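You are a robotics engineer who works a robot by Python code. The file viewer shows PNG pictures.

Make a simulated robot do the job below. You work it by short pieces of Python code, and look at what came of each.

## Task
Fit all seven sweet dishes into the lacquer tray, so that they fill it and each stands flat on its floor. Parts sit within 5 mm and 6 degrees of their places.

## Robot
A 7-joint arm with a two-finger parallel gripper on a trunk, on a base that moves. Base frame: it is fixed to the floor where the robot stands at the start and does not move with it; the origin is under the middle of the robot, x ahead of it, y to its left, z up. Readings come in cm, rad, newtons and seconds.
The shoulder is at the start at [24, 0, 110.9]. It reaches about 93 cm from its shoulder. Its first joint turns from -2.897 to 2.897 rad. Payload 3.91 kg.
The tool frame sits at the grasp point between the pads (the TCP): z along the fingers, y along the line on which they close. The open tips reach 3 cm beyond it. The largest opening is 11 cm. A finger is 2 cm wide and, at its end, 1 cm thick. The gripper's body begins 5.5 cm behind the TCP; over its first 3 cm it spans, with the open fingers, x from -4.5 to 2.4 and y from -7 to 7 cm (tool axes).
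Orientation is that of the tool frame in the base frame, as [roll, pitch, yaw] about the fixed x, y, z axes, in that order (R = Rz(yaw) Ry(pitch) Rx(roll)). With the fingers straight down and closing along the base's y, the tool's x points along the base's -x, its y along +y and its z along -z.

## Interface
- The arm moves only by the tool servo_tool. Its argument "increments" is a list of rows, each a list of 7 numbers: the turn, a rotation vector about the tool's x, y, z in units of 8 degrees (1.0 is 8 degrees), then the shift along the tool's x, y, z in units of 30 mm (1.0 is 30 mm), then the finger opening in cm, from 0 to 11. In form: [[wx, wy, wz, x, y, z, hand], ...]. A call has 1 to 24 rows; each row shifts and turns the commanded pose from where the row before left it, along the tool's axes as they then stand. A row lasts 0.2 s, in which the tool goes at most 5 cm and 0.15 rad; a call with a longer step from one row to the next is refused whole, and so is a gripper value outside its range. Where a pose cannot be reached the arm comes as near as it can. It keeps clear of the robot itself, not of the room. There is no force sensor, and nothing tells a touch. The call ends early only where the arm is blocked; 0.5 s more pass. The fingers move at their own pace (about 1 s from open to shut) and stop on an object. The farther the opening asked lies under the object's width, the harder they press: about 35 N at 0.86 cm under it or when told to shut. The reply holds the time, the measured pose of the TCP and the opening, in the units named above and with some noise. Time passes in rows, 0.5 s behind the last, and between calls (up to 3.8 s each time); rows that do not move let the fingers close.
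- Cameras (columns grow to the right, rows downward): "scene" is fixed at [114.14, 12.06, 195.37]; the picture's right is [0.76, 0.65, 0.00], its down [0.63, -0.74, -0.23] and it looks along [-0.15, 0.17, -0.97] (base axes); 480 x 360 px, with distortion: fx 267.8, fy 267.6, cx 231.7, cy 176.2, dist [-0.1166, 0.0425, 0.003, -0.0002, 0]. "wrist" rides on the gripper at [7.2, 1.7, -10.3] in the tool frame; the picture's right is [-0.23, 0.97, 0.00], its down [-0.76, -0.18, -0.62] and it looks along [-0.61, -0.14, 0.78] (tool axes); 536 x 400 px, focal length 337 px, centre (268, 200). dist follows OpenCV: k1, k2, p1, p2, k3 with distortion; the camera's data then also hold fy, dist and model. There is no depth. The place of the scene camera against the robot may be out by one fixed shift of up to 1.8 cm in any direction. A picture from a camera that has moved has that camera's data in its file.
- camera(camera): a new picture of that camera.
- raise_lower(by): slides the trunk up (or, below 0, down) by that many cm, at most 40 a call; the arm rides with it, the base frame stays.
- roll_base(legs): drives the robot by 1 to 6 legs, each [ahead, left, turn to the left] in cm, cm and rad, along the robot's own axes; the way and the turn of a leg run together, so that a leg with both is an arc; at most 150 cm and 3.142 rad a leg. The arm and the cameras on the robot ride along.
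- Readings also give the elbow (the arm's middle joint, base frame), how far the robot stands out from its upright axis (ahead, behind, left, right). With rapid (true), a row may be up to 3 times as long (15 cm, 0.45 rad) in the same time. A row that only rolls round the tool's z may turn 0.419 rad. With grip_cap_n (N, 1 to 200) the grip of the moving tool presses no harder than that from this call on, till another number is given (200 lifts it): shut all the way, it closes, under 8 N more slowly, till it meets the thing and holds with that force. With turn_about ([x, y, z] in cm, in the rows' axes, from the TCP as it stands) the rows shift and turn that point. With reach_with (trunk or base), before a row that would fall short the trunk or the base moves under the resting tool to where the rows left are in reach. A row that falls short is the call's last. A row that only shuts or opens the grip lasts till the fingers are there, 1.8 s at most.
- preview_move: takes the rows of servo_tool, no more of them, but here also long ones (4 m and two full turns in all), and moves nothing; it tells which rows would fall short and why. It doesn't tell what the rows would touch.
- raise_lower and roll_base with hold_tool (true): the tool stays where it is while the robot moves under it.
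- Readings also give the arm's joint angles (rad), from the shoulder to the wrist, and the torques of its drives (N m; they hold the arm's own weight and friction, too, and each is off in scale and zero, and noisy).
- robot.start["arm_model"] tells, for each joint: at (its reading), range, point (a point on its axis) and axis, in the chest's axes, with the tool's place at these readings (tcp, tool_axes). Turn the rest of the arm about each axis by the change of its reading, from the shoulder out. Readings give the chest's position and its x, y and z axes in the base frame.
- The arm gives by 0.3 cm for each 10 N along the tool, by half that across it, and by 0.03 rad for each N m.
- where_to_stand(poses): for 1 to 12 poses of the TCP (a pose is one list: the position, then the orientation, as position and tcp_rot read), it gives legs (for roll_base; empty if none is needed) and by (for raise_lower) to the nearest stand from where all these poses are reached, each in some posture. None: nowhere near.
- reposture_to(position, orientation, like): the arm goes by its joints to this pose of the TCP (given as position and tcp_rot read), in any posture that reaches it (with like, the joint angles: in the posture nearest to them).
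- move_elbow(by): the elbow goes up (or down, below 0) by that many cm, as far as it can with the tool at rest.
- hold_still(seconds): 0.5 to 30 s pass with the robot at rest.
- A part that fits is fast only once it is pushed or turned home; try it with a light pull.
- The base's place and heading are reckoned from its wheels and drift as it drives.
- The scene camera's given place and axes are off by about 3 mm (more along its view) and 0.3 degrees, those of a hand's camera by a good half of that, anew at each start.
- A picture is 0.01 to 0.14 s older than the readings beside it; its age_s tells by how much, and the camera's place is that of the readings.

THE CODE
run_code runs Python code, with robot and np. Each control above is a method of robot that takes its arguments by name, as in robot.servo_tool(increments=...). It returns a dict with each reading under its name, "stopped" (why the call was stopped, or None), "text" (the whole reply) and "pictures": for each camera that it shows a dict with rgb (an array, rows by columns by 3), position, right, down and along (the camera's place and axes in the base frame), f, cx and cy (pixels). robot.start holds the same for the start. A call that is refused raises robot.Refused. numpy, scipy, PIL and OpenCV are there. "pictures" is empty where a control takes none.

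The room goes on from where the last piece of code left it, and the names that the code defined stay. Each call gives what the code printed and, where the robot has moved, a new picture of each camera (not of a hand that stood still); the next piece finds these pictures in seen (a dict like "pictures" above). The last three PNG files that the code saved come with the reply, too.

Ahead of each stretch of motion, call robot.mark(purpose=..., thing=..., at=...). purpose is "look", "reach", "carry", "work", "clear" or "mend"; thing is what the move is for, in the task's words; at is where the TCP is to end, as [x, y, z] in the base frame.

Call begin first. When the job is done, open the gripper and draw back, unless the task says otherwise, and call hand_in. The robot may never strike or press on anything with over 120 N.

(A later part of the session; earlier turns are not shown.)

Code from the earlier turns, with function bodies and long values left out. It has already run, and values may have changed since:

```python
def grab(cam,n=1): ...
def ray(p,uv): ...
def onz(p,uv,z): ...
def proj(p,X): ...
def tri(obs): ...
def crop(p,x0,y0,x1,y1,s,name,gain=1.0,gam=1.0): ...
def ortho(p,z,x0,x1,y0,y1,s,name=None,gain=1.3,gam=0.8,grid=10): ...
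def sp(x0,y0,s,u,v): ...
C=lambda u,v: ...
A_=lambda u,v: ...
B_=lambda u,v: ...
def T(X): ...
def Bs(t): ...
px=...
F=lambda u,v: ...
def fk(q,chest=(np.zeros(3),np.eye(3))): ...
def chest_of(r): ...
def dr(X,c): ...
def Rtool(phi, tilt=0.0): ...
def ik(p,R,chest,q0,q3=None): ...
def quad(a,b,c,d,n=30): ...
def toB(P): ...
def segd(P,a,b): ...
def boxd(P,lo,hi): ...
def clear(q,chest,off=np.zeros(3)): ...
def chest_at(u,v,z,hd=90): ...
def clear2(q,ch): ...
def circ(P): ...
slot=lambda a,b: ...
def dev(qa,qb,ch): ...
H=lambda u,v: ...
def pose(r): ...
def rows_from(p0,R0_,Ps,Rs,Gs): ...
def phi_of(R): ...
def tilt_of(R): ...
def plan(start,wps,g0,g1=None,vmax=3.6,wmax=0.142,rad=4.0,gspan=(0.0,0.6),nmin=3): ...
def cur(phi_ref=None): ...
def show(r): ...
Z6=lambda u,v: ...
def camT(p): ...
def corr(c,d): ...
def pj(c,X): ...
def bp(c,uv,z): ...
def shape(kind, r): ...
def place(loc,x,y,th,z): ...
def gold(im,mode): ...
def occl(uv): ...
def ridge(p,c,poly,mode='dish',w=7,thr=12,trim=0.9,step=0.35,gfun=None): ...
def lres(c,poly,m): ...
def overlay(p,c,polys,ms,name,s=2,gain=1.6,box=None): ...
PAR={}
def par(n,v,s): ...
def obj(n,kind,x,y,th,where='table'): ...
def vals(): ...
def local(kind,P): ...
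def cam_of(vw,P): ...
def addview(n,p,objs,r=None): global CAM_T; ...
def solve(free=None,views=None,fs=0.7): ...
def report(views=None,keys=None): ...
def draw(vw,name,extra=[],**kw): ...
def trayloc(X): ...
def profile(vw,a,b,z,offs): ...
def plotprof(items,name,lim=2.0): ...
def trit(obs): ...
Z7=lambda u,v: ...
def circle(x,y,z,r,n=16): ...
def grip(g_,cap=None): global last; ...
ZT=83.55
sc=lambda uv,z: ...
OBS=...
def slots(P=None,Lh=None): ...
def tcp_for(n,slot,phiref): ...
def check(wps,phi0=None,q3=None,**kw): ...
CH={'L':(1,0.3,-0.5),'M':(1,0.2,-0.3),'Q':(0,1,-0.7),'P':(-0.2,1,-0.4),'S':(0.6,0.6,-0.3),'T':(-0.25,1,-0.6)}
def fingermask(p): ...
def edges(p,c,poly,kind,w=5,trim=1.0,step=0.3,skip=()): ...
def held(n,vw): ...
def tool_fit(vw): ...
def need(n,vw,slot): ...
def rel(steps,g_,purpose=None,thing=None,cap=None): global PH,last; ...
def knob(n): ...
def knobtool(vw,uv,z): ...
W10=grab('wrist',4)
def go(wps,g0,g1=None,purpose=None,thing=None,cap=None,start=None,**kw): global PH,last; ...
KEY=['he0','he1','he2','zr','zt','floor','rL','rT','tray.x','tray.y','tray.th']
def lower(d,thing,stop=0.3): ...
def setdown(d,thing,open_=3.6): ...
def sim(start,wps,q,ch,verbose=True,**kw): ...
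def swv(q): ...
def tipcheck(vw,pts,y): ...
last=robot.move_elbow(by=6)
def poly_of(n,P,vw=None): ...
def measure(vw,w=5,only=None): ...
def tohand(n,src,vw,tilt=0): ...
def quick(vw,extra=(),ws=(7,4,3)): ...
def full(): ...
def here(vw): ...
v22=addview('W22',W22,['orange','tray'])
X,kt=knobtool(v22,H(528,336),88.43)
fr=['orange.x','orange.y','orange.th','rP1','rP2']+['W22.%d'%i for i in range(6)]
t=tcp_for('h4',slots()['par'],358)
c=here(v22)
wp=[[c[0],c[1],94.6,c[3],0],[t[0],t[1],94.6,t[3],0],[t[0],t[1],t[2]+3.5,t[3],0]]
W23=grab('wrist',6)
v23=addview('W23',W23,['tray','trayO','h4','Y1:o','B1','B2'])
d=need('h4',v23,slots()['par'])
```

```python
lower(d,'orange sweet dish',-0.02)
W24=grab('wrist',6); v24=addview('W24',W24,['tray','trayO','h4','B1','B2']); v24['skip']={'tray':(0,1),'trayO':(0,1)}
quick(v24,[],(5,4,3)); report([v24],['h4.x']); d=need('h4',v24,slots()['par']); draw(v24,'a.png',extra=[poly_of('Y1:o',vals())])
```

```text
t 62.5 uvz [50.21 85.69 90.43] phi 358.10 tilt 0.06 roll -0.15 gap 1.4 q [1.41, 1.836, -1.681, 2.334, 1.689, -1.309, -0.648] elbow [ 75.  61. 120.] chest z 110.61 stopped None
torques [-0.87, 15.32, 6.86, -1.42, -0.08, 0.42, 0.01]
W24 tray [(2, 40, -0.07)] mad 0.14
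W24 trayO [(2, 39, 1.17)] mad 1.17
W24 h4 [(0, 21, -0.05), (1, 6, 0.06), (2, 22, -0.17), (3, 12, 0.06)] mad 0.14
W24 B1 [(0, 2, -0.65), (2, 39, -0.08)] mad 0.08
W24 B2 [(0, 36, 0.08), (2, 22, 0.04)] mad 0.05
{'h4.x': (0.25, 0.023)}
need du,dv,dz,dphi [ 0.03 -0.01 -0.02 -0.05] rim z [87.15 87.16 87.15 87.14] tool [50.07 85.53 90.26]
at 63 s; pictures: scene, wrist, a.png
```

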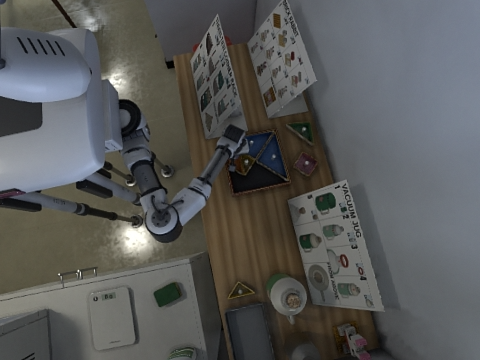

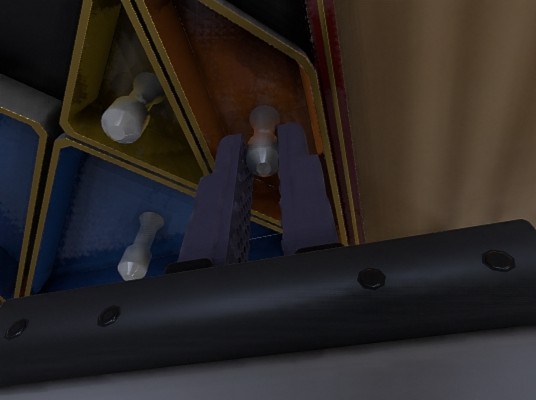

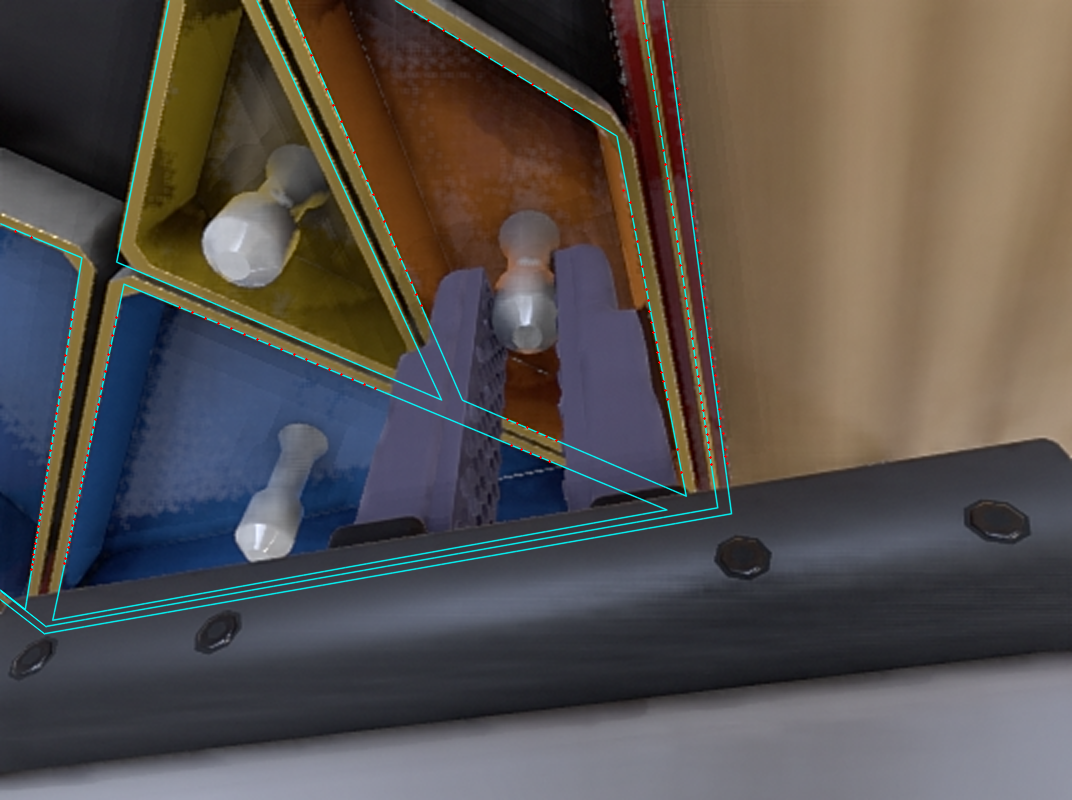

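```python
robot.mark(purpose='clear',thing='orange sweet dish',at=[float(x) for x in last['position']]); grip(3.4)
W25=grab('wrist',6); obj('OR','P',*slots()['par'],'tray'); v25=addview('W25',W25,['tray','OR','B1','B2']); v25['skip']={'tray':(0,1)}
for v in (v23,v24): v['m'].pop('trayO'); v['objs'].remove('trayO')
quick(v25,['OR'],(5,3)); report([v25],['OR.x','OR.y','OR.th','pink.x','pink.y','pink.th']); print(np.round(slots()['par'],2))
c=here(v25); k=knob('pink'); print(c.round(2),k.round(2))
wp=[[c[0],c[1],94.8,c[3]-2,0],[k[0],k[1]-0.05,94.8,302,0],[k[0],k[1]-0.05,89.55,300,0]]
sim(c,wp,np.array(last['joint angles']),chest_of(last),rad=2.2)
```

```text
t 63.5 uvz [50.24 85.61 90.3 ] phi 358.10 tilt 0.06 roll -0.15 gap 3.41 q [1.412, 1.836, -1.681, 2.334, 1.689, -1.309, -0.649] elbow [ 75.  61. 120.] chest z 110.61 stopped None
W25 tray [(2, 21, 0.08)] mad 0.12
W25 OR [(0, 18, 0.04), (1, 15, 0.12), (2, 4, 0.49), (3, 12, 0.13)] mad 0.12
W25 B1 [(0, 2, -0.34), (2, 39, -0.04)] mad 0.06
W25 B2 [(0, 36, 0.04), (2, 29, 0.15)] mad 0.07
{'OR.x': (50.39, 0.025), 'OR.y': (85.53, 0.02), 'OR.th': (0.31, 0.211), 'pink.x': (58.73, 0.063), 'pink.y': (115.06, 0.081), 'pink.th': (42.96, 0.287)}
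[50.34 85.53  0.31]
[ 5.018e+01  8.551e+01  9.025e+01  3.581e+02 -4.000e-02] [ 58.73 115.06]
   end q [ 0.79  1.71 -1.82  1.08  1.81 -1.42 -0.27] elbow [[ 64.  80. 115.]] {'wall': ('body', 3.8, [59.0, 115.0, 93.0, 301.0, 0.0])}
at 64 s; pictures: scene, wrist
```

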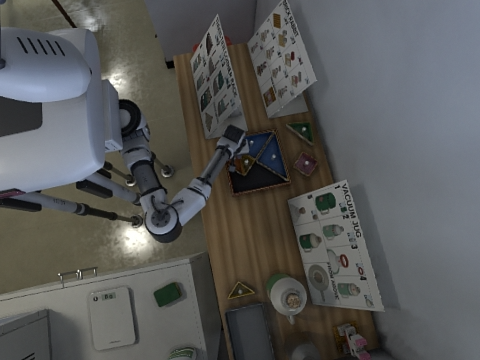

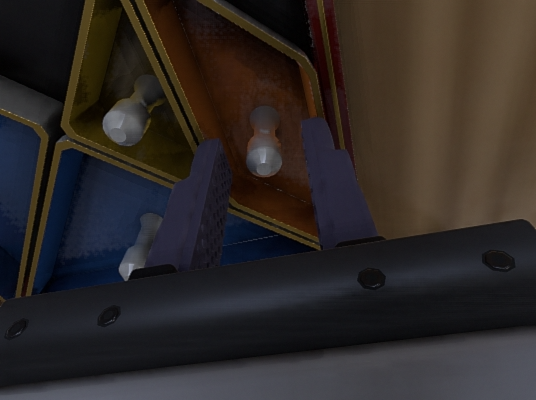

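```python
r=go(wp,3.4,4.0,purpose='reach',thing='pink square sweet dish',rad=2.2,start=c)
W26=grab('wrist',6); Pg=sc(px['green'],86.36); print(Pg.round(1))
v26=addview('W26',W26,['pink']); quick(v26,[],(7,4,3)); report([v26],['pink.x']); print(tool_fit(v26)[0].round(2)); draw(v26,'a.png',extra=[Pg])
```

```text
13 rows 0.142
t 66.6 uvz [ 59.11 115.    89.68] phi 299.89 tilt -0.06 roll 0.15 gap 4.0 q [0.785, 1.714, -1.833, 1.07, 1.826, -1.414, -0.281] elbow [ 65.  79. 115.] chest z 110.56 stopped None
torques [-0.67, 26.77, 6.88, -2.34, -0.04, 0.37, -0.05]
[[ 39.3 111.9  86.4]
 [ 40.6 122.8  86.4]
 [ 50.7 121.4  86.4]]
W26 pink [(0, 13, -0.38), (1, 16, 0.02), (2, 19, -0.18), (3, 7, 0.32)] mad 0.2
{'pink.x': (58.73, 0.063)}
[ 58.89 115.    89.49]
at 67 s; pictures: scene, wrist, a.png
```

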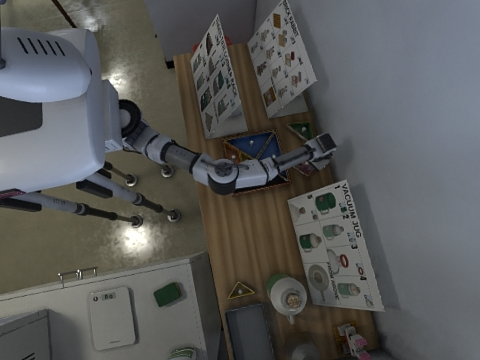

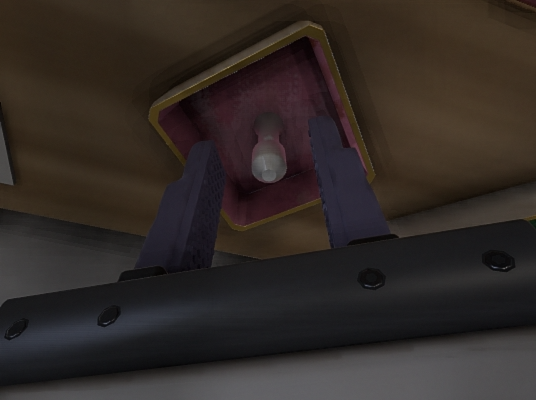

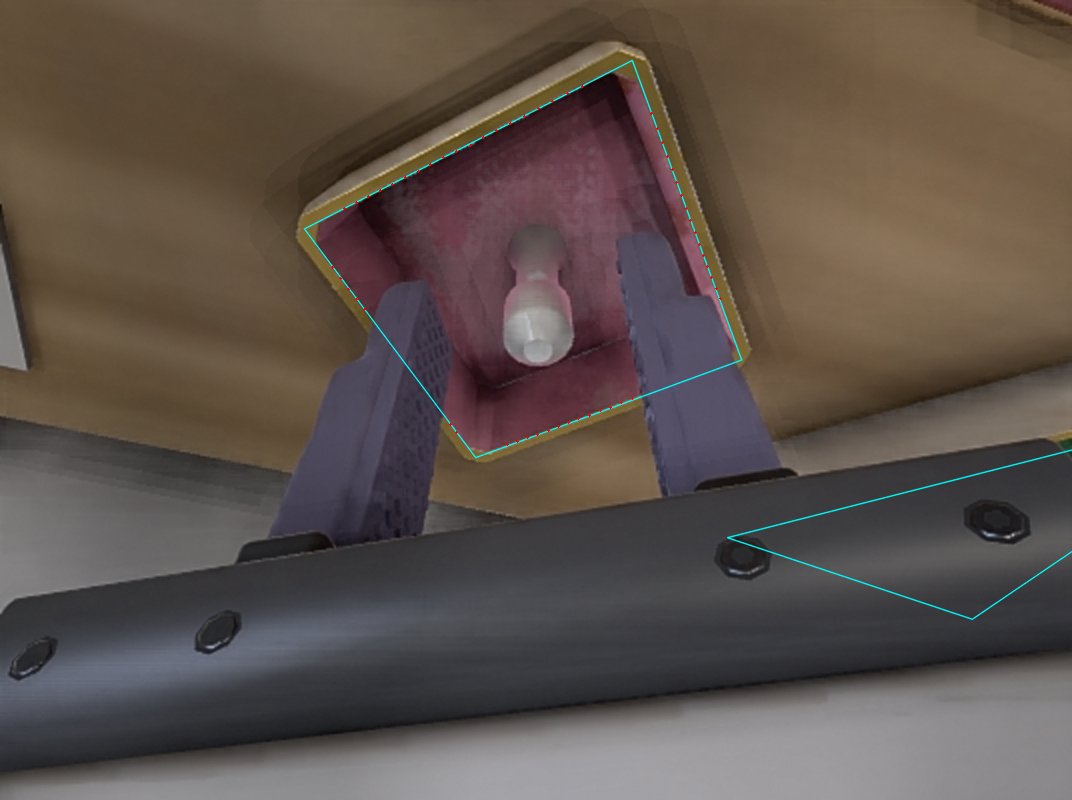

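```python
print('back edge',bp(cam_of(v26,vals()),[H(5,417),H(290,472),H(515,517)],ZT).round(1))
grip(0,cap=30)
W27=grab('wrist',6); obj('pkg','Q',*[vals()['pink.'+k] for k in ('x','y','th')]); v27=addview('W27',W27,['pkg'])
for i in range(6): PAR['W27.%d'%i][0]=PAR['W27.%d'%i][1]=PAR['W26.%d'%i][0]
quick(v27,['pkg'],(8,4,3)); report([v27],['pkg.x','pkg.y','pkg.th']); draw(v27,'a.png'); print(tool_fit(v27)[0].round(2))
tohand('h5','pkg',v27); t=tcp_for('h5',slots()['sq'],300); print(t.round(2))
c=here(v27); wp=[[c[0],c[1],96.3,c[3],0],[t[0],t[1],96.3,t[3],0],[t[0],t[1],t[2]+3.5,t[3],0]]
sim(c,wp,np.array(last['joint angles']),chest_of(last),rad=2)
```

```text
back edge [[ 73.1 125.6  83.6]
 [ 64.3 125.5  83.6]
 [ 56.4 125.4  83.6]]
t 67.7 uvz [ 59.07 115.    89.69] phi 299.89 tilt -0.06 roll 0.15 gap 1.42 q [0.785, 1.712, -1.831, 1.07, 1.826, -1.415, -0.279] elbow [ 65.  79. 115.] chest z 110.56 stopped None
W27 pkg [(0, 9, -0.3), (1, 19, 0.08), (2, 19, -0.05), (3, 9, 0.38)] mad 0.21
{'pkg.x': (58.8, 0.048), 'pkg.y': (115.11, 0.047), 'pkg.th': (43.1, 0.276)}
[ 58.84 115.    89.48]
h5 [-0.11  0.01 -3.1 ] 103.2
[ 59.08  94.22  90.23 302.11]
   end q [ 1.37  1.91 -1.71  1.96  1.84 -1.33 -0.03] elbow [[ 74.  62. 122.]] {'wall': ('body', 3.9, [59.0, 115.0, 91.0, 300.0, -0.0])}
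at 68 s; pictures: scene, wrist, a.png
```

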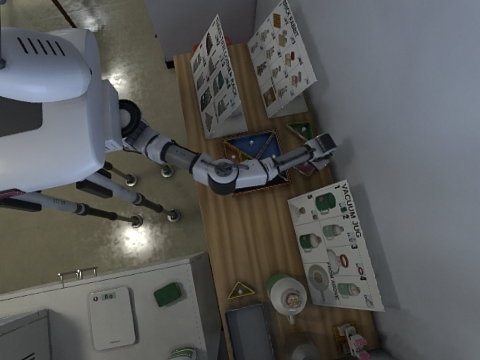

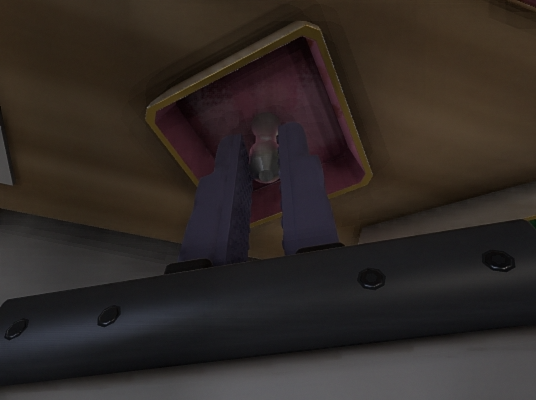

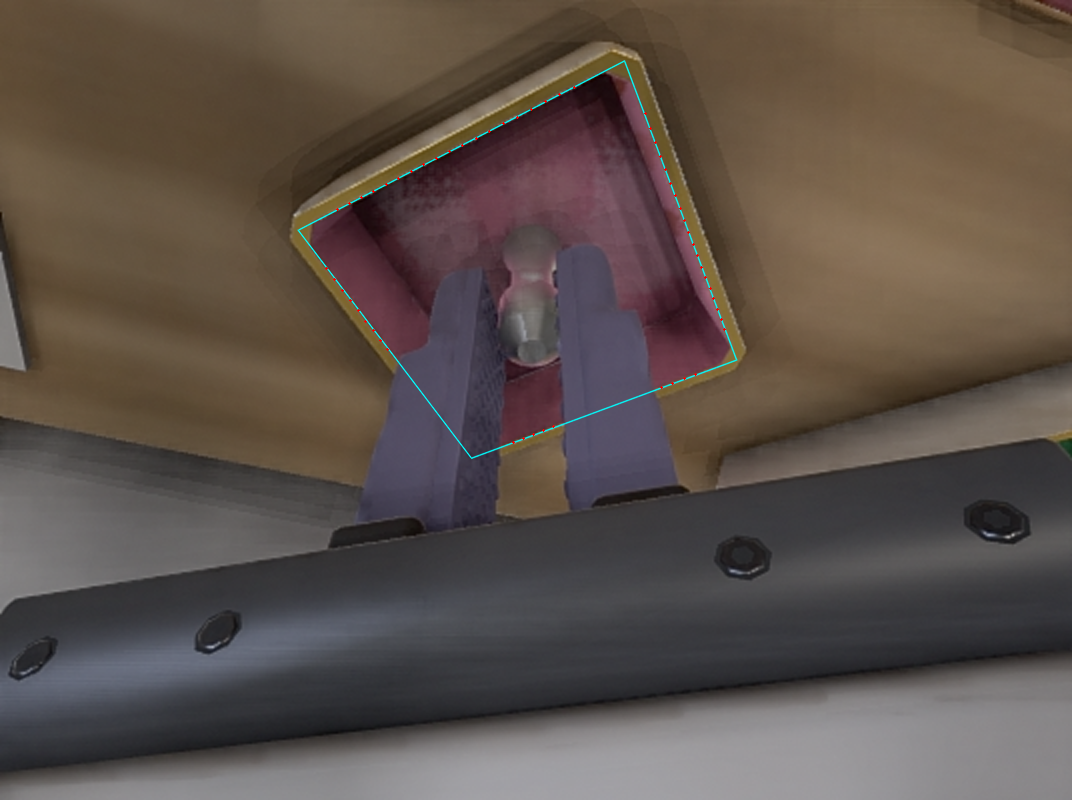

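```python
OBS['wall']=OBS['wall']+[0,-0.9,0]
r=go(wp,0,purpose='carry',thing='pink square sweet dish',rad=2.2,start=c,vmax=3.2)
W28=grab('wrist',6); v28=addview('W28',W28,['tray','trayO','h5','B1','B2','OR']); v28['skip']={'tray':(0,1,2),'trayO':(1,2)}
draw(v28,'a.png',extra=[poly_of('Y1:o',vals())])
```

```text
11 rows 0.142
t 70.3 uvz [59.11 94.34 94.1 ] phi 301.89 tilt 0.00 roll 0.09 gap 1.41 q [1.372, 1.859, -1.663, 1.953, 1.81, -1.382, -0.017] elbow [ 74.  62. 121.] chest z 110.6 stopped None
torques [-1.19, 18.39, 8.16, -2.4, -0.03, 0.27, 0.0]
at 70 s; pictures: scene, wrist, a.png
```

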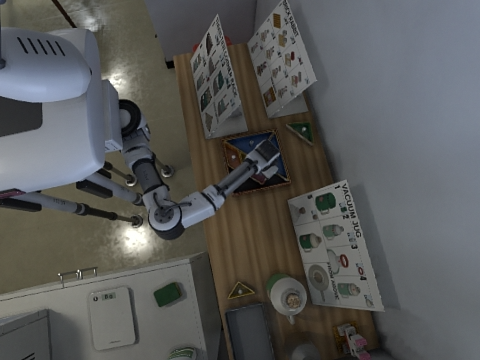

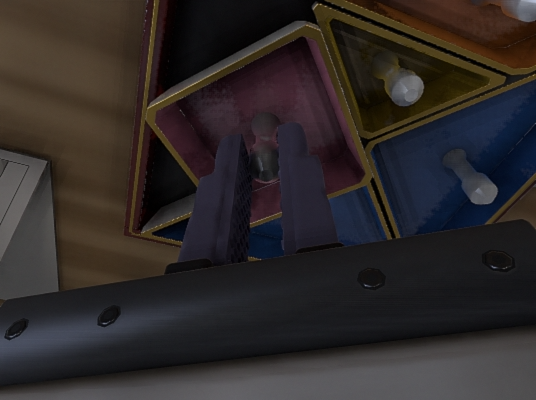

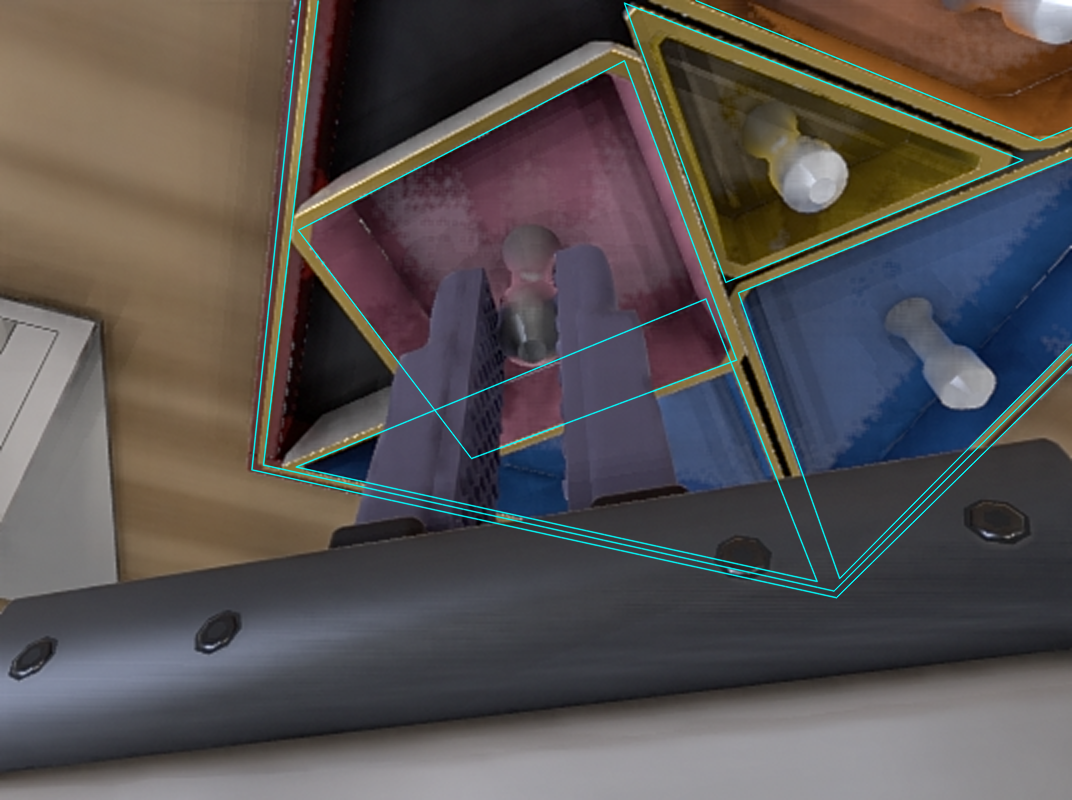

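```python
v28['objs']=['tray','h5','B1','B2','OR']; v28['skip']={'tray':(0,1,2)}
quick(v28,['h5'],(5,4,3)); full(); report([v28],KEY+['rQ','rS','rP1','rP2','rw']+[n+'.'+k for n in ('B1','B2','Y1','OR') for k in ('x','y','th')]+['h5.'+k for k in ('x','y','z','th','a','b')])
P=vals(); SL=slots(); print({k:np.round(v,2).tolist() for k,v in SL.items()})
def gaps(pos):
    P=vals(); r={'L':P['rL'],'M':0.7071*(P['rL']+P['rw']+0.11)-0.11-P['rw'],'S':P['rS'],'Q':P['rQ']}
    def line(n,ang,rr):
        x,y,th=pos[n]; a=np.radians(th+ang); return np.array([np.cos(a),np.sin(a)]),np.array([x,y]),rr+P['rw']
    def g(n1,a1,r1,n2,a2,r2,at):
        na,ca,ra=line(n1,a1,r1); nb,cb,rb=line(n2,a2,r2); q=(P['rT']-0.5)/2
        X=place(((np.array([at],float)-2)*q),P['tray.x'],P['tray.y'],P['tray.th'],0)[0,:2]
        return round(float((na@(X-ca)-ra)+(nb@(X-cb)-rb)),2)
    pos=dict(pos); pos['T']=(P['tray.x'],P['tray.y'],P['tray.th']); W=-(P['rT']-0.5)-P['rw']
    return {'B1-far':g('B1',180,r['L'],'T',270,W,(2,4)),'B2-left':g('B2',180,r['L'],'T',0,W,(0,2)),'B1-B2':g('B1',-45,r['L'],'B2',45,r['L'],(1,3)),
     'B1-sq':g('B1',45,r['L'],'sq',90,r['Q'],(2.5,2.5)),'B1-edge':g('B1',45,r['L'],'edge',-45,r['S'],(3.5,3.5)),'edge-right':g('edge',180,r['S'],'T',180,W,(4,3)),'edge-sq':g('edge',45,r['S'],'sq',0,r['Q'],(3.5,2.5)),
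     'sq-Y1':g('sq',180,r['Q'],'Y1',-45,r['S'],(2.5,1.5)),'sq-med':g('sq',270,r['Q'],'med',180,r['M'],(3.5,1.5)),'OR-med':g('OR',-45,P['rP2'],'med',180,r['M'],(2.5,.5)),
     'med-right':g('med',45,r['M'],'T',180,W,(4,1)),'med-near':g('med',-45,r['M'],'T',90,W,(3,0)),'OR-Y1':g('OR',90,P['rP1'],'Y1',180,r['S'],(2,1)),'OR-near':g('OR',-90,P['rP1'],'T',90,W,(1,0)),'OR-B2':g('OR',135,P['rP2'],'B2',-45,r['L'],(.5,.5)),'Y1-B2':g('Y1',45,r['S'],'B2',-45,r['L'],(1.5,1.5))}
pos={n:tuple(P[n+'.'+k] for k in ('x','y','th')) for n in ('B1','B2','Y1','OR')}
pos.update({k:SL[k] for k in ('sq','edge','med')}); print(gaps(pos))
d=need('h5',v28,SL['sq'])
```

```text
W28 tray [(3, 46, 0.06)] mad 0.08
W28 h5 [(0, 10, -0.23), (1, 19, -0.0), (2, 19, -0.0), (3, 9, 0.13)] mad 0.11
W28 B1 [(0, 10, -0.23), (1, 5, -0.45), (2, 17, 0.0)] mad 0.22
W28 B2 [(0, 22, -0.07), (1, 11, 0.11), (2, 25, -0.03)] mad 0.06
W28 OR [(0, 28, 0.08)] mad 0.1
{'he0': (0.109, 0.026), 'he1': (-0.1792, 0.037), 'he2': (-0.0352, 0.037), 'zr': (86.38, 0.044), 'zt': (86.55, 0.05), 'floor': (0.77, 0.025), 'rL': (4.42, 0.007), 'rT': (12.17, 0.017), 'tray.x': (53.22, 0.028), 'tray.y': (94.29, 0.025), 'tray.th': (0.42, 0.079), 'rQ': (3.72, 0.011), 'rS': (2.01, 0.011), 'rP1': (2.53, 0.011), 'rP2': (3.72, 0.013), 'rw': (0.28, 0.015), 'B1.x': (53.4, 0.032), 'B1.y': (101.09, 0.029), 'B1.th': (270.61, 0.086), 'B2.x': (46.43, 0.032), 'B2.y': (94.27, 0.029), 'B2.th': (0.52, 0.093), 'Y1.x': (53.22, 0.048), 'Y1.y': (90.91, 0.037), 'Y1.th': (90.52, 0.451), 'OR.x': (50.39, 0.038), 'OR.y': (85.52, 0.029), 'OR.th': (0.45, 0.188), 'h5.x': (-0.13, 0.038), 'h5.y': (0.0, 0.027), 'h5.z': (3.09, 0.051), 'h5.th': (103.06, 0.297), 'h5.a': (0.23, 0.558), 'h5.b': (-0.47, 0.468)}
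{'top': [53.17, 101.12, 270.42], 'left': [46.39, 94.24, 0.42], 'med': [61.53, 86.1, 315.42], 'inner': [53.25, 90.87, 90.42], 'edge': [62.43, 100.19, 180.42], 'sq': [59.06, 94.33, 45.42], 'par': [50.37, 85.51, 0.42]}
{'B1-far': 0.17, 'B2-left': 0.17, 'B1-B2': 0.33, 'B1-sq': 0.07, 'B1-edge': 0.09, 'edge-right': 0.12, 'edge-sq': 0.25, 'sq-Y1': 0.24, 'sq-med': 0.25, 'OR-med': 0.24, 'med-right': 0.12, 'med-near': 0.12, 'OR-Y1': 0.26, 'OR-near': 0.11, 'OR-B2': 0.25, 'Y1-B2': 0.2}
need du,dv,dz,dphi [ 0.11 -0.04 -3.77  0.42] rim z [90.88 90.89 90.95 90.95] tool [59.02 94.26 94.01]
at 70 s; pictures: none, as the robot has not moved
```

```python
tq=np.array(SL['sq'])+[0.04,-0.04,0]; d=need('h5',v28,tq)
lower(d,'pink square sweet dish',0.0)
W29=grab('wrist',6); v29=addview('W29',W29,['tray','h5','B1','B2','OR']); v29['skip']={'tray':(0,1,2)}
quick(v29,[],(5,4,3)); report([v29],['h5.x']); d=need('h5',v29,tq); draw(v29,'a.png',extra=[poly_of('Y1:o',vals())])
```

```text
need du,dv,dz,dphi [ 0.15 -0.08 -3.77  0.42] rim z [90.88 90.89 90.95 90.95] tool [59.02 94.26 94.01]
t 71.6 uvz [59.3  94.24 90.5 ] phi 302.52 tilt 0.11 roll 0.26 gap 1.41 q [1.36, 1.813, -1.733, 1.957, 1.744, -1.333, -0.014] elbow [ 75.  63. 119.] chest z 110.62 stopped None
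torques [-1.23, 16.74, 7.33, -1.29, -0.19, 0.77, -0.07]
W29 tray [(3, 50, -0.0)] mad 0.04
W29 h5 [(0, 10, -0.1), (1, 19, 0.07), (2, 19, -0.04), (3, 9, 0.13)] mad 0.12
W29 B1 [(0, 12, -0.01), (2, 7, 0.17)] mad 0.07
W29 B2 [(0, 8, -0.1), (2, 18, 0.11)] mad 0.11
W29 OR [(0, 25, 0.03)] mad 0.07
{'h5.x': (-0.13, 0.038)}
need du,dv,dz,dphi [ 0.01 -0.03 -0.06 -0.08] rim z [87.18 87.18 87.24 87.23] tool [59.16 94.2  90.3 ]
at 72 s; pictures: scene, wrist, a.png
```

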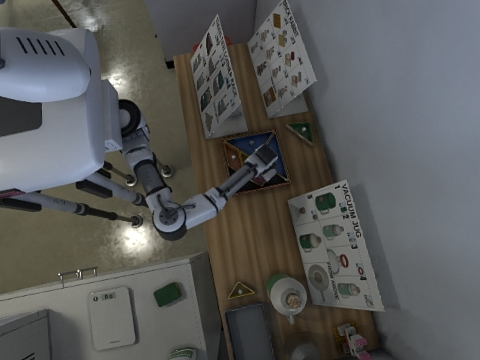

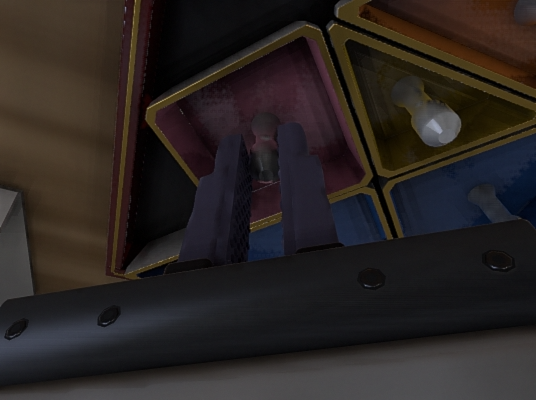

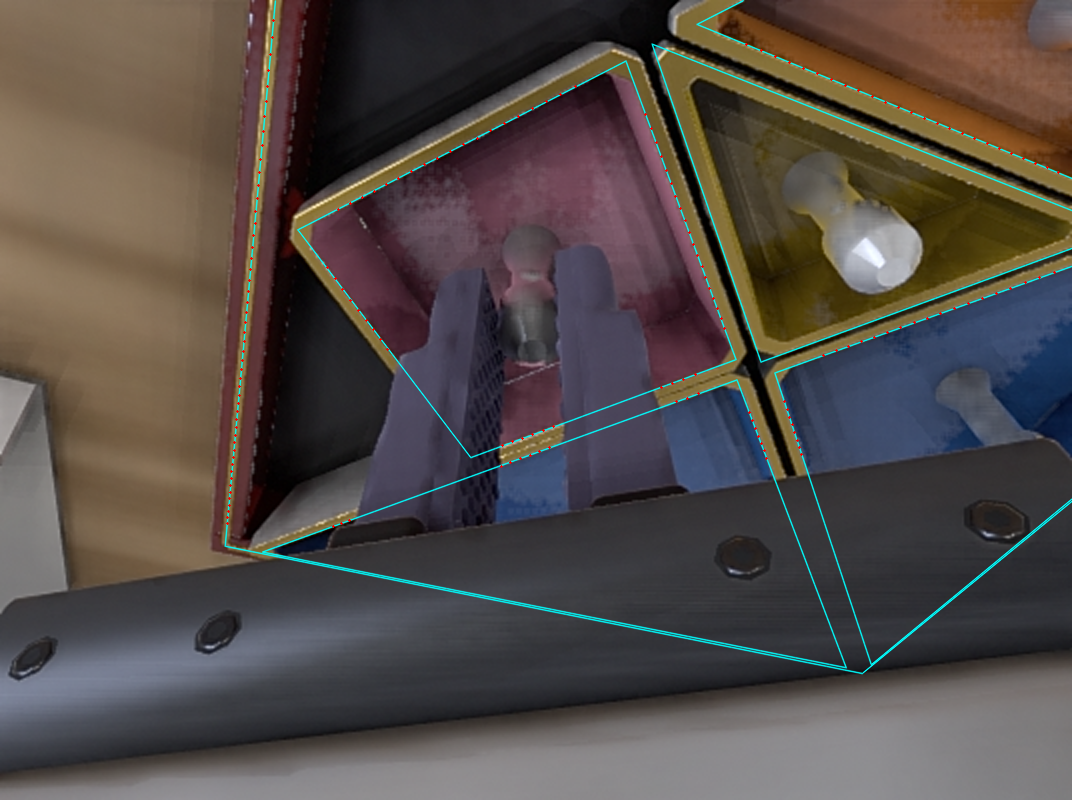

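```python
robot.mark(purpose='clear',thing='pink square sweet dish',at=[float(x) for x in last['position']]); grip(3.4)
W30=grab('wrist',6); obj('PK','Q',*tq,'tray'); v30=addview('W30',W30,['tray','PK','B1','B2','OR']); v30['skip']={'tray':(0,1,2)}
quick(v30,['PK'],(5,3)); report([v30],['PK.x','PK.y','PK.th','yelN.x','yelN.y','yelN.th']); print(tq.round(2))
c=here(v30); k=knob('yelN'); print(c.round(2),k.round(2))
wp=[[c[0],c[1],94.8,c[3]-2,0],[k[0]-12,k[1]+1,95,268,0],[k[0],k[1]-0.05,94.6,262,0],[k[0],k[1]-0.05,89.6,262,0]]
sim(c,wp,np.array(last['joint angles']),chest_of(last),rad=2.4)
draw(v30,'a.png'); crop(W10,0,160,200,300,5,'b.png',2.5,0.7)
```

```text
t 72.3 uvz [59.18 94.22 90.28] phi 302.52 tilt 0.11 roll 0.26 gap 3.4 q [1.36, 1.812, -1.737, 1.958, 1.74, -1.332, -0.012] elbow [ 75.  62. 119.] chest z 110.59 stopped None
W30 tray [(3, 50, 0.01)] mad 0.06
W30 PK [(0, 11, -0.01), (1, 19, 0.11), (2, 19, -0.01), (3, 7, 1.02)] mad 0.12
W30 B1 [(0, 19, -0.17), (2, 7, 0.15)] mad 0.15
W30 B2 [(0, 7, -0.13), (2, 18, 0.22)] mad 0.2
W30 OR [(0, 24, 0.04)] mad 0.07
{'PK.x': (59.05, 0.014), 'PK.y': (94.33, 0.014), 'PK.th': (45.59, 0.273), 'yelN.x': (102.16, 0.058), 'yelN.y': (77.36, 0.052), 'yelN.th': (180.58, 0.408)}
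[59.1  94.29 45.42]
[5.9130e+01 9.4210e+01 9.0100e+01 3.0247e+02 2.0000e-02] [102.62  77.37]
   end q [ 1.67  1.68 -1.79  1.01  1.79 -1.44 -0.55] elbow [[ 77.  52. 114.]] {'jug': ('body', 4.8, [97.0, 78.0, 95.0, 265.0, 0.0])}
at 72 s; pictures: scene, wrist, a.png, b.png
```

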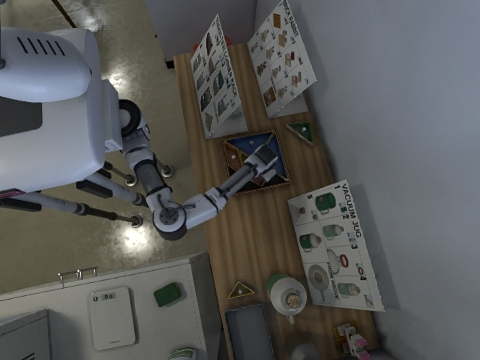

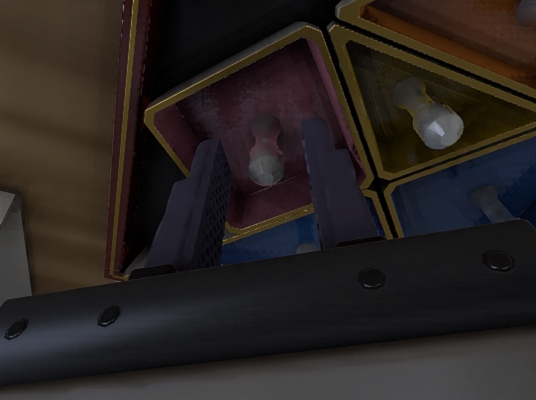

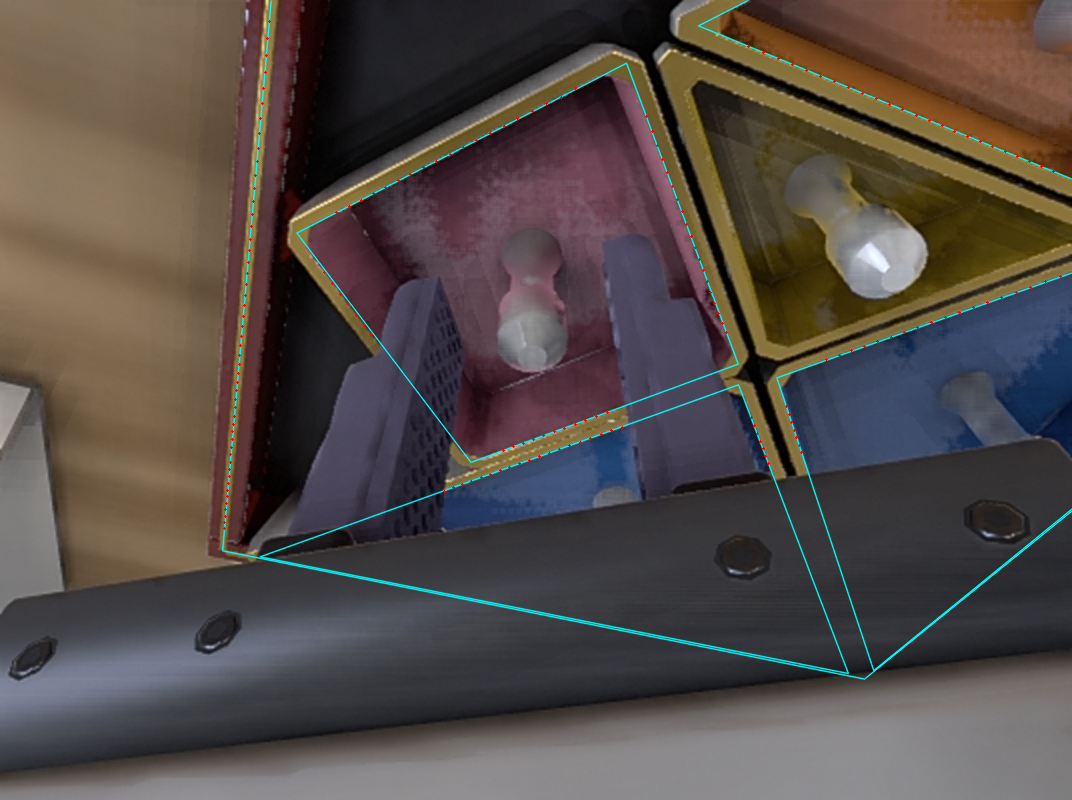

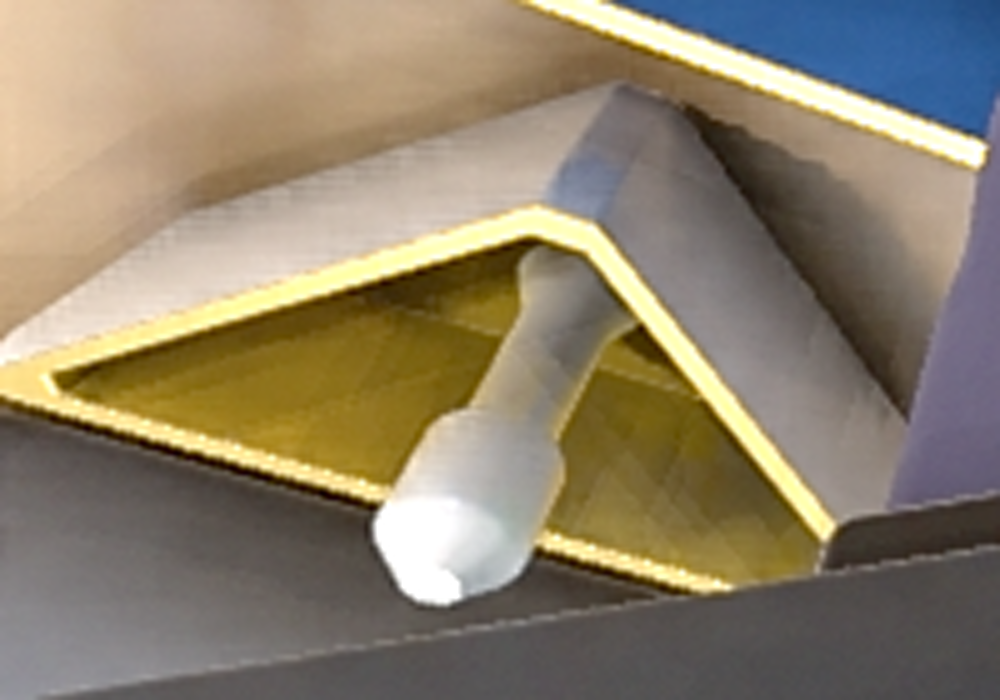

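```python
wp=[[c[0],c[1],94.8,c[3]-2,0],[k[0]-14,k[1]+1,96,268,0],[k[0]-0.8,k[1]-0.3,95.5,262,0]]
r=go(wp,3.4,3.6,purpose='reach',thing='near small yellow sweet dish',rad=2.4,start=c)
W31=grab('wrist',6); v31=addview('W31',W31,['yelN']); draw(v31,'a.png')
```

```text
17 rows 0.142
t 76.0 uvz [102.07  77.27  95.73] phi 262.25 tilt 0.11 roll 0.32 gap 3.63 q [1.686, 1.754, -1.733, 1.033, 1.815, -1.531, -0.539] elbow [ 77.  51. 117.] chest z 110.94 stopped None
torques [-0.74, 27.43, 6.4, -1.49, -0.09, 0.29, 0.04]
at 76 s; pictures: scene, wrist, a.png
```

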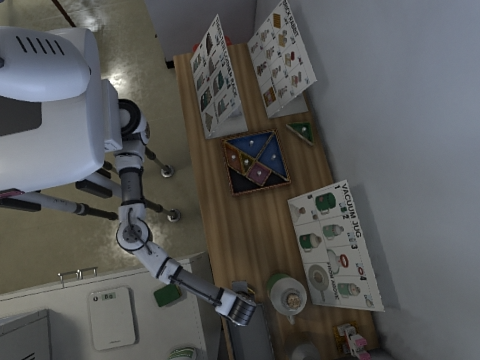

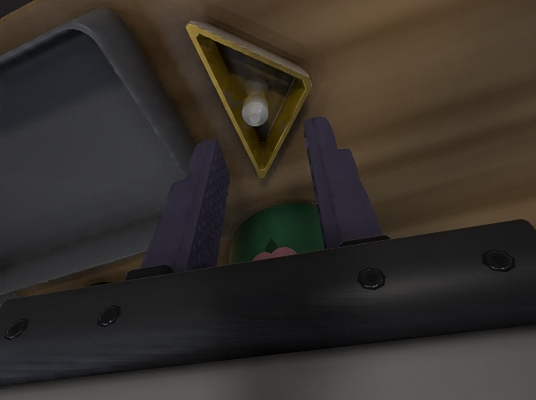

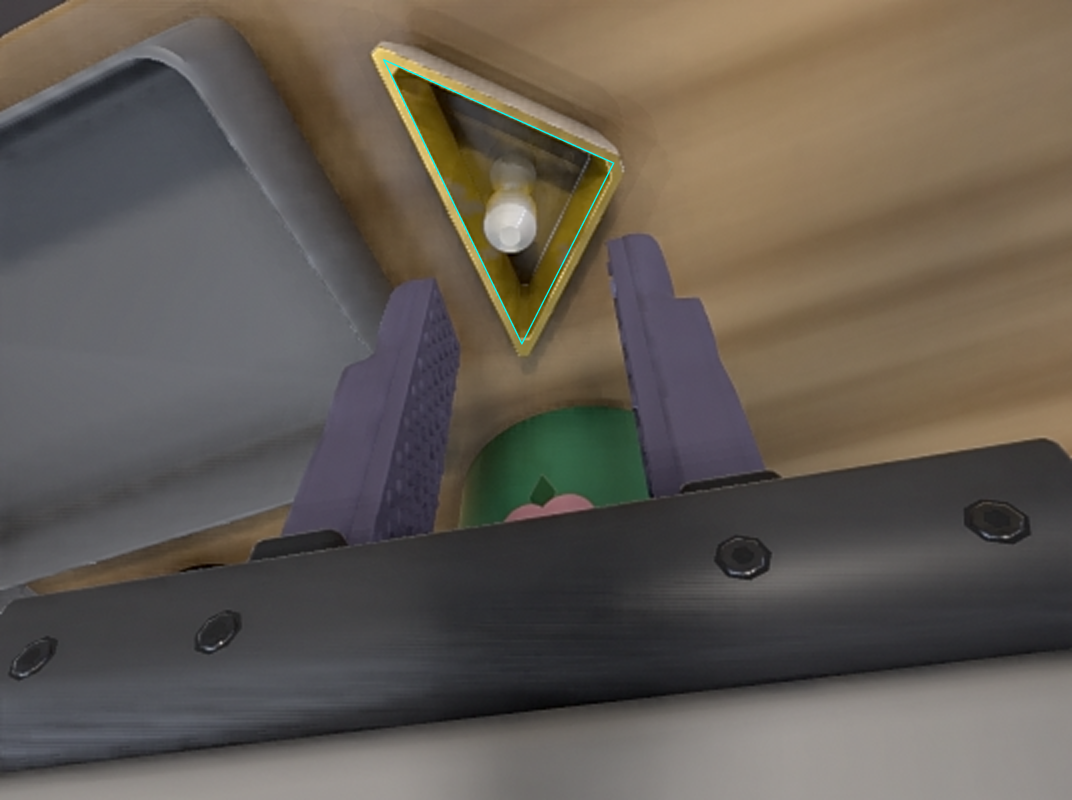

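```python
quick(v31,[],(5,3)); report([v31],['yelN.x']); c31=cam_of(v31,vals())
b=bp(c31,[H(290,135),H(370,265)],ZT); print('bin base',b.round(1))
for uv in (H(240,150),H(330,290)):
    dd=bp(c31,uv,0)[0]-c31[0]; print('bin top',(c31[0]+dd*((b[0,0]-c31[0][0])/dd[0])).round(1))
X,kt=knobtool(v31,H(511,236),88.43); tp_=tool_fit(v31)[0]; print(X.round(2),knob('yelN').round(2),tp_.round(2))
```

```text
W31 yelN [(0, 17, 0.13), (1, 26, 0.16), (2, 17, 0.58)] mad 0.2
{'yelN.x': (102.16, 0.058)}
bin base [[108.9  73.7  83.6]
 [108.8  78.7  83.6]]
bin top [108.9  73.   87. ]
bin top [108.9  77.7  87.1]
[102.57  77.45  88.43] [102.62  77.37] [101.88  77.19  95.61]
at 76 s; pictures: none, as the robot has not moved
```

```python
dx,dy=0.70,0.21
rel([(dx*0.4,dy*0.4,-0.7,0),(dx*0.9,dy*0.9,-2.4,0),(dx,dy,-4.3,0),(dx,dy,-5.6,0),(dx,dy,-6.08,0)],3.2,'reach','near small yellow sweet dish')
W32=grab('wrist',6); v32=addview('W32',W32,['yelN']); quick(v32,[],(7,4,3)); report([v32],['yelN.x']); tp_=tool_fit(v32)[0]; print(tp_.round(2))
if np.linalg.norm(tp_[:2]-knob('yelN'))<0.35:
    grip(0,cap=30)
    W33=grab('wrist',6); obj('yNg','S',*[vals()['yelN.'+k] for k in ('x','y','th')]); v33=addview('W33',W33,['yNg'])
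    for i in range(6): PAR['W33.%d'%i][0]=PAR['W33.%d'%i][1]=PAR['W32.%d'%i][0]
    quick(v33,['yNg'],(6,4,3)); report([v33],['yNg.x','yNg.y','yNg.th']); draw(v33,'a.png',s=5,box=(160,0,380,250),gain=2); print(tool_fit(v33)[0].round(2))
draw(v32,'b.png',s=4,box=(160,0,380,250),gain=2)
```

```text
t 77.5 uvz [102.6   77.32  89.66] phi 262.25 tilt 0.11 roll 0.26 gap 3.23 q [1.665, 1.658, -1.768, 0.998, 1.754, -1.457, -0.553] elbow [ 77.  52. 114.] chest z 111.45 stopped None
torques [-0.61, 27.83, 6.91, -1.2, 0.04, 0.29, -0.04]
W32 yelN [(0, 17, 0.29), (1, 20, 0.79), (2, 10, 0.11)] mad 0.39
{'yelN.x': (102.16, 0.058)}
[102.63  77.34  89.56]
t 79.2 uvz [102.6   77.32  89.66] phi 262.25 tilt 0.11 roll 0.26 gap 1.38 q [1.665, 1.658, -1.768, 0.998, 1.754, -1.457, -0.553] elbow [ 77.  52. 114.] chest z 111.45 stopped None
W33 yNg [(0, 17, 0.05), (1, 13, 0.08), (2, 4, 1.09)] mad 0.08
{'yNg.x': (102.22, 0.051), 'yNg.y': (77.31, 0.052), 'yNg.th': (180.62, 0.299)}
[102.63  77.34  89.54]
at 79 s; pictures: scene, wrist, a.png, b.png
```

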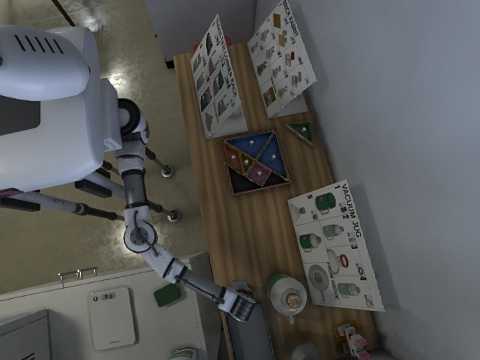

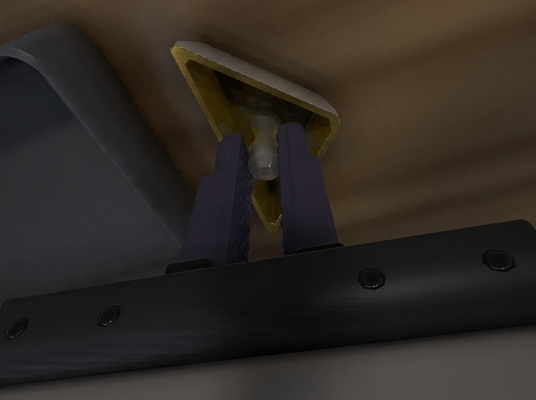

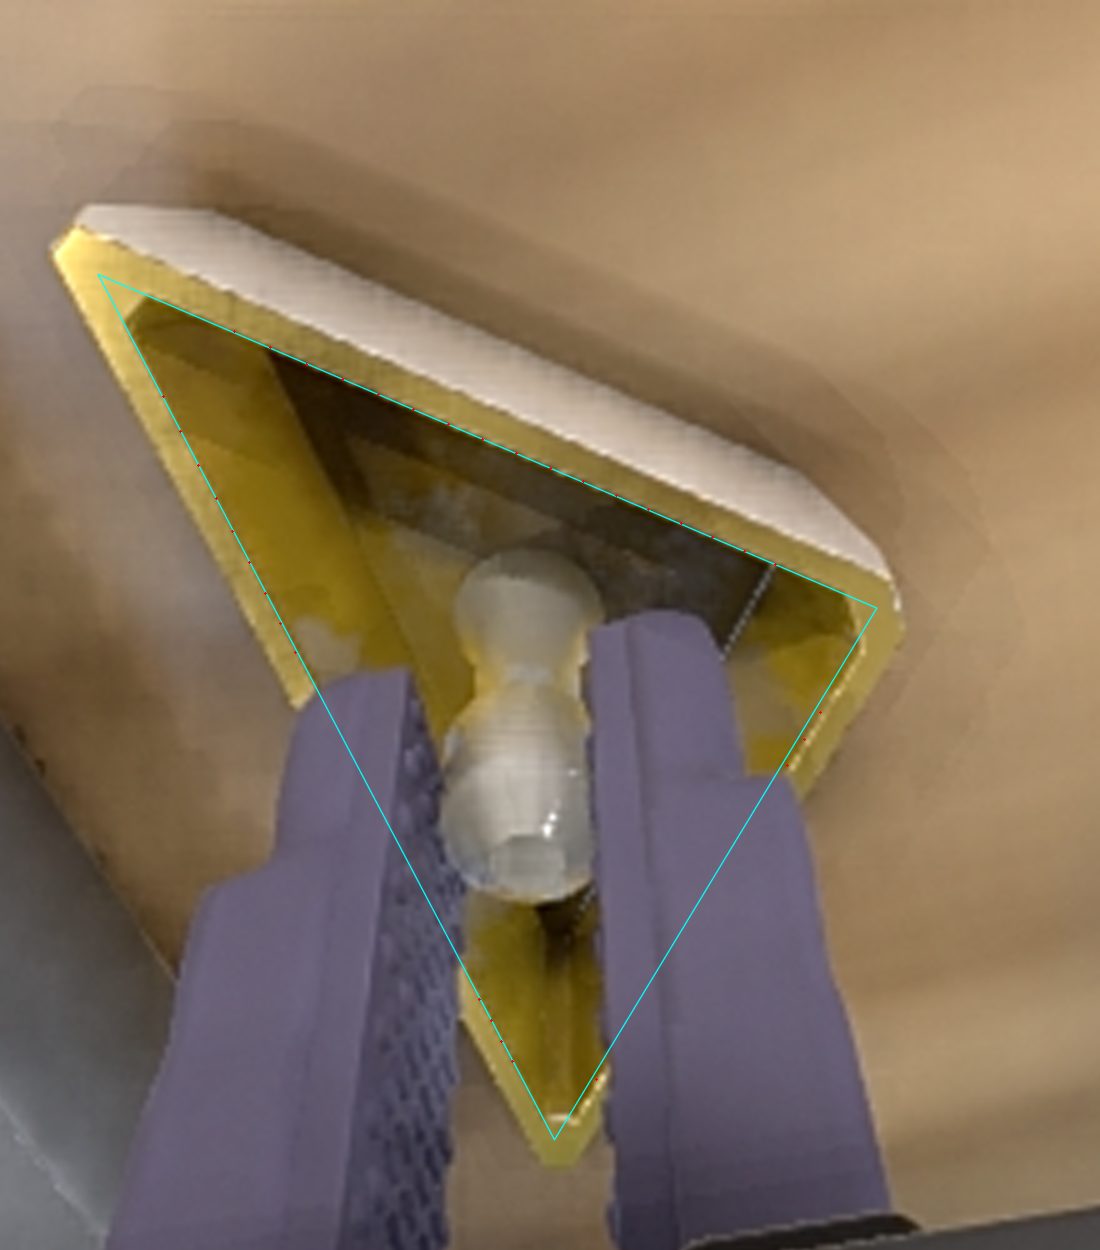

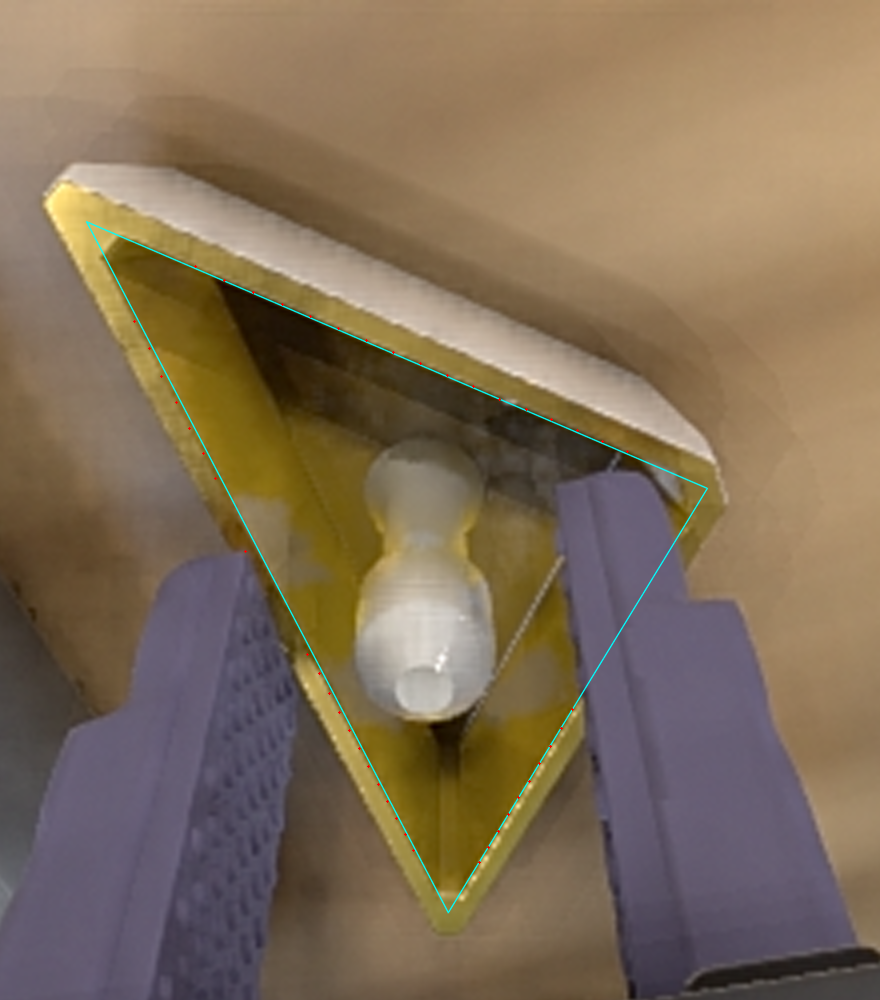

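```python
tohand('h6','yNg',v33); PAR['h6.z'][2]=0.12
P=vals(); pos={n:tuple(P[n+'.'+k] for k in ('x','y','th')) for n in ('B1','B2','Y1','OR')}; pos['sq']=tuple(P['PK.'+k] for k in ('x','y','th')); pos['med']=SL['med']
te=np.array(SL['edge'])+[-0.0,-0.08,0]; pos['edge']=te; print(gaps(pos))
t=tcp_for('h6',te,262); print(t.round(2)); c=here(v33)
wp=[[c[0],c[1],95,c[3],0],[89,79,96,c[3],0],[t[0],t[1],96,t[3],0],[t[0],t[1],t[2]+3.4,t[3],0]]
sim(c,wp,np.array(last['joint angles']),chest_of(last),rad=3)
r=go(wp,0,purpose='carry',thing='near small yellow sweet dish',rad=3,start=c)
W34=grab('wrist',6); v34=addview('W34',W34,['tray','h6','B1','B2','PK']); v34['skip']={'tray':(0,1,2)}
draw(v34,'a.png')
```

```text
h6 [ 0.09 -0.4  -3.17] -81.6
{'B1-far': 0.17, 'B2-left': 0.17, 'B1-B2': 0.33, 'B1-sq': 0.06, 'B1-edge': 0.14, 'edge-right': 0.12, 'edge-sq': 0.2, 'sq-Y1': 0.24, 'sq-med': 0.26, 'OR-med': 0.24, 'med-right': 0.12, 'med-near': 0.12, 'OR-Y1': 0.26, 'OR-near': 0.11, 'OR-B2': 0.25, 'Y1-B2': 0.2}
[ 62.84 100.14  90.32 262.02]
   end q [ 1.25  1.82 -1.73  1.7   1.81 -1.39  0.54] elbow [[ 73.  66. 120.]] {'jug': ('body', 4.8, [103.0, 77.0, 91.0, 262.0, 0.0])}
17 rows 0.142
t 83.0 uvz [ 62.9  100.12  93.92] phi 262.07 tilt 0.06 roll 0.03 gap 1.38 q [1.258, 1.827, -1.723, 1.698, 1.81, -1.393, 0.534] elbow [ 73.  66. 120.] chest z 111.4 stopped None
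torques [-0.87, 21.1, 8.34, -2.0, 0.0, 0.27, 0.02]
at 83 s; pictures: scene, wrist, a.png
```

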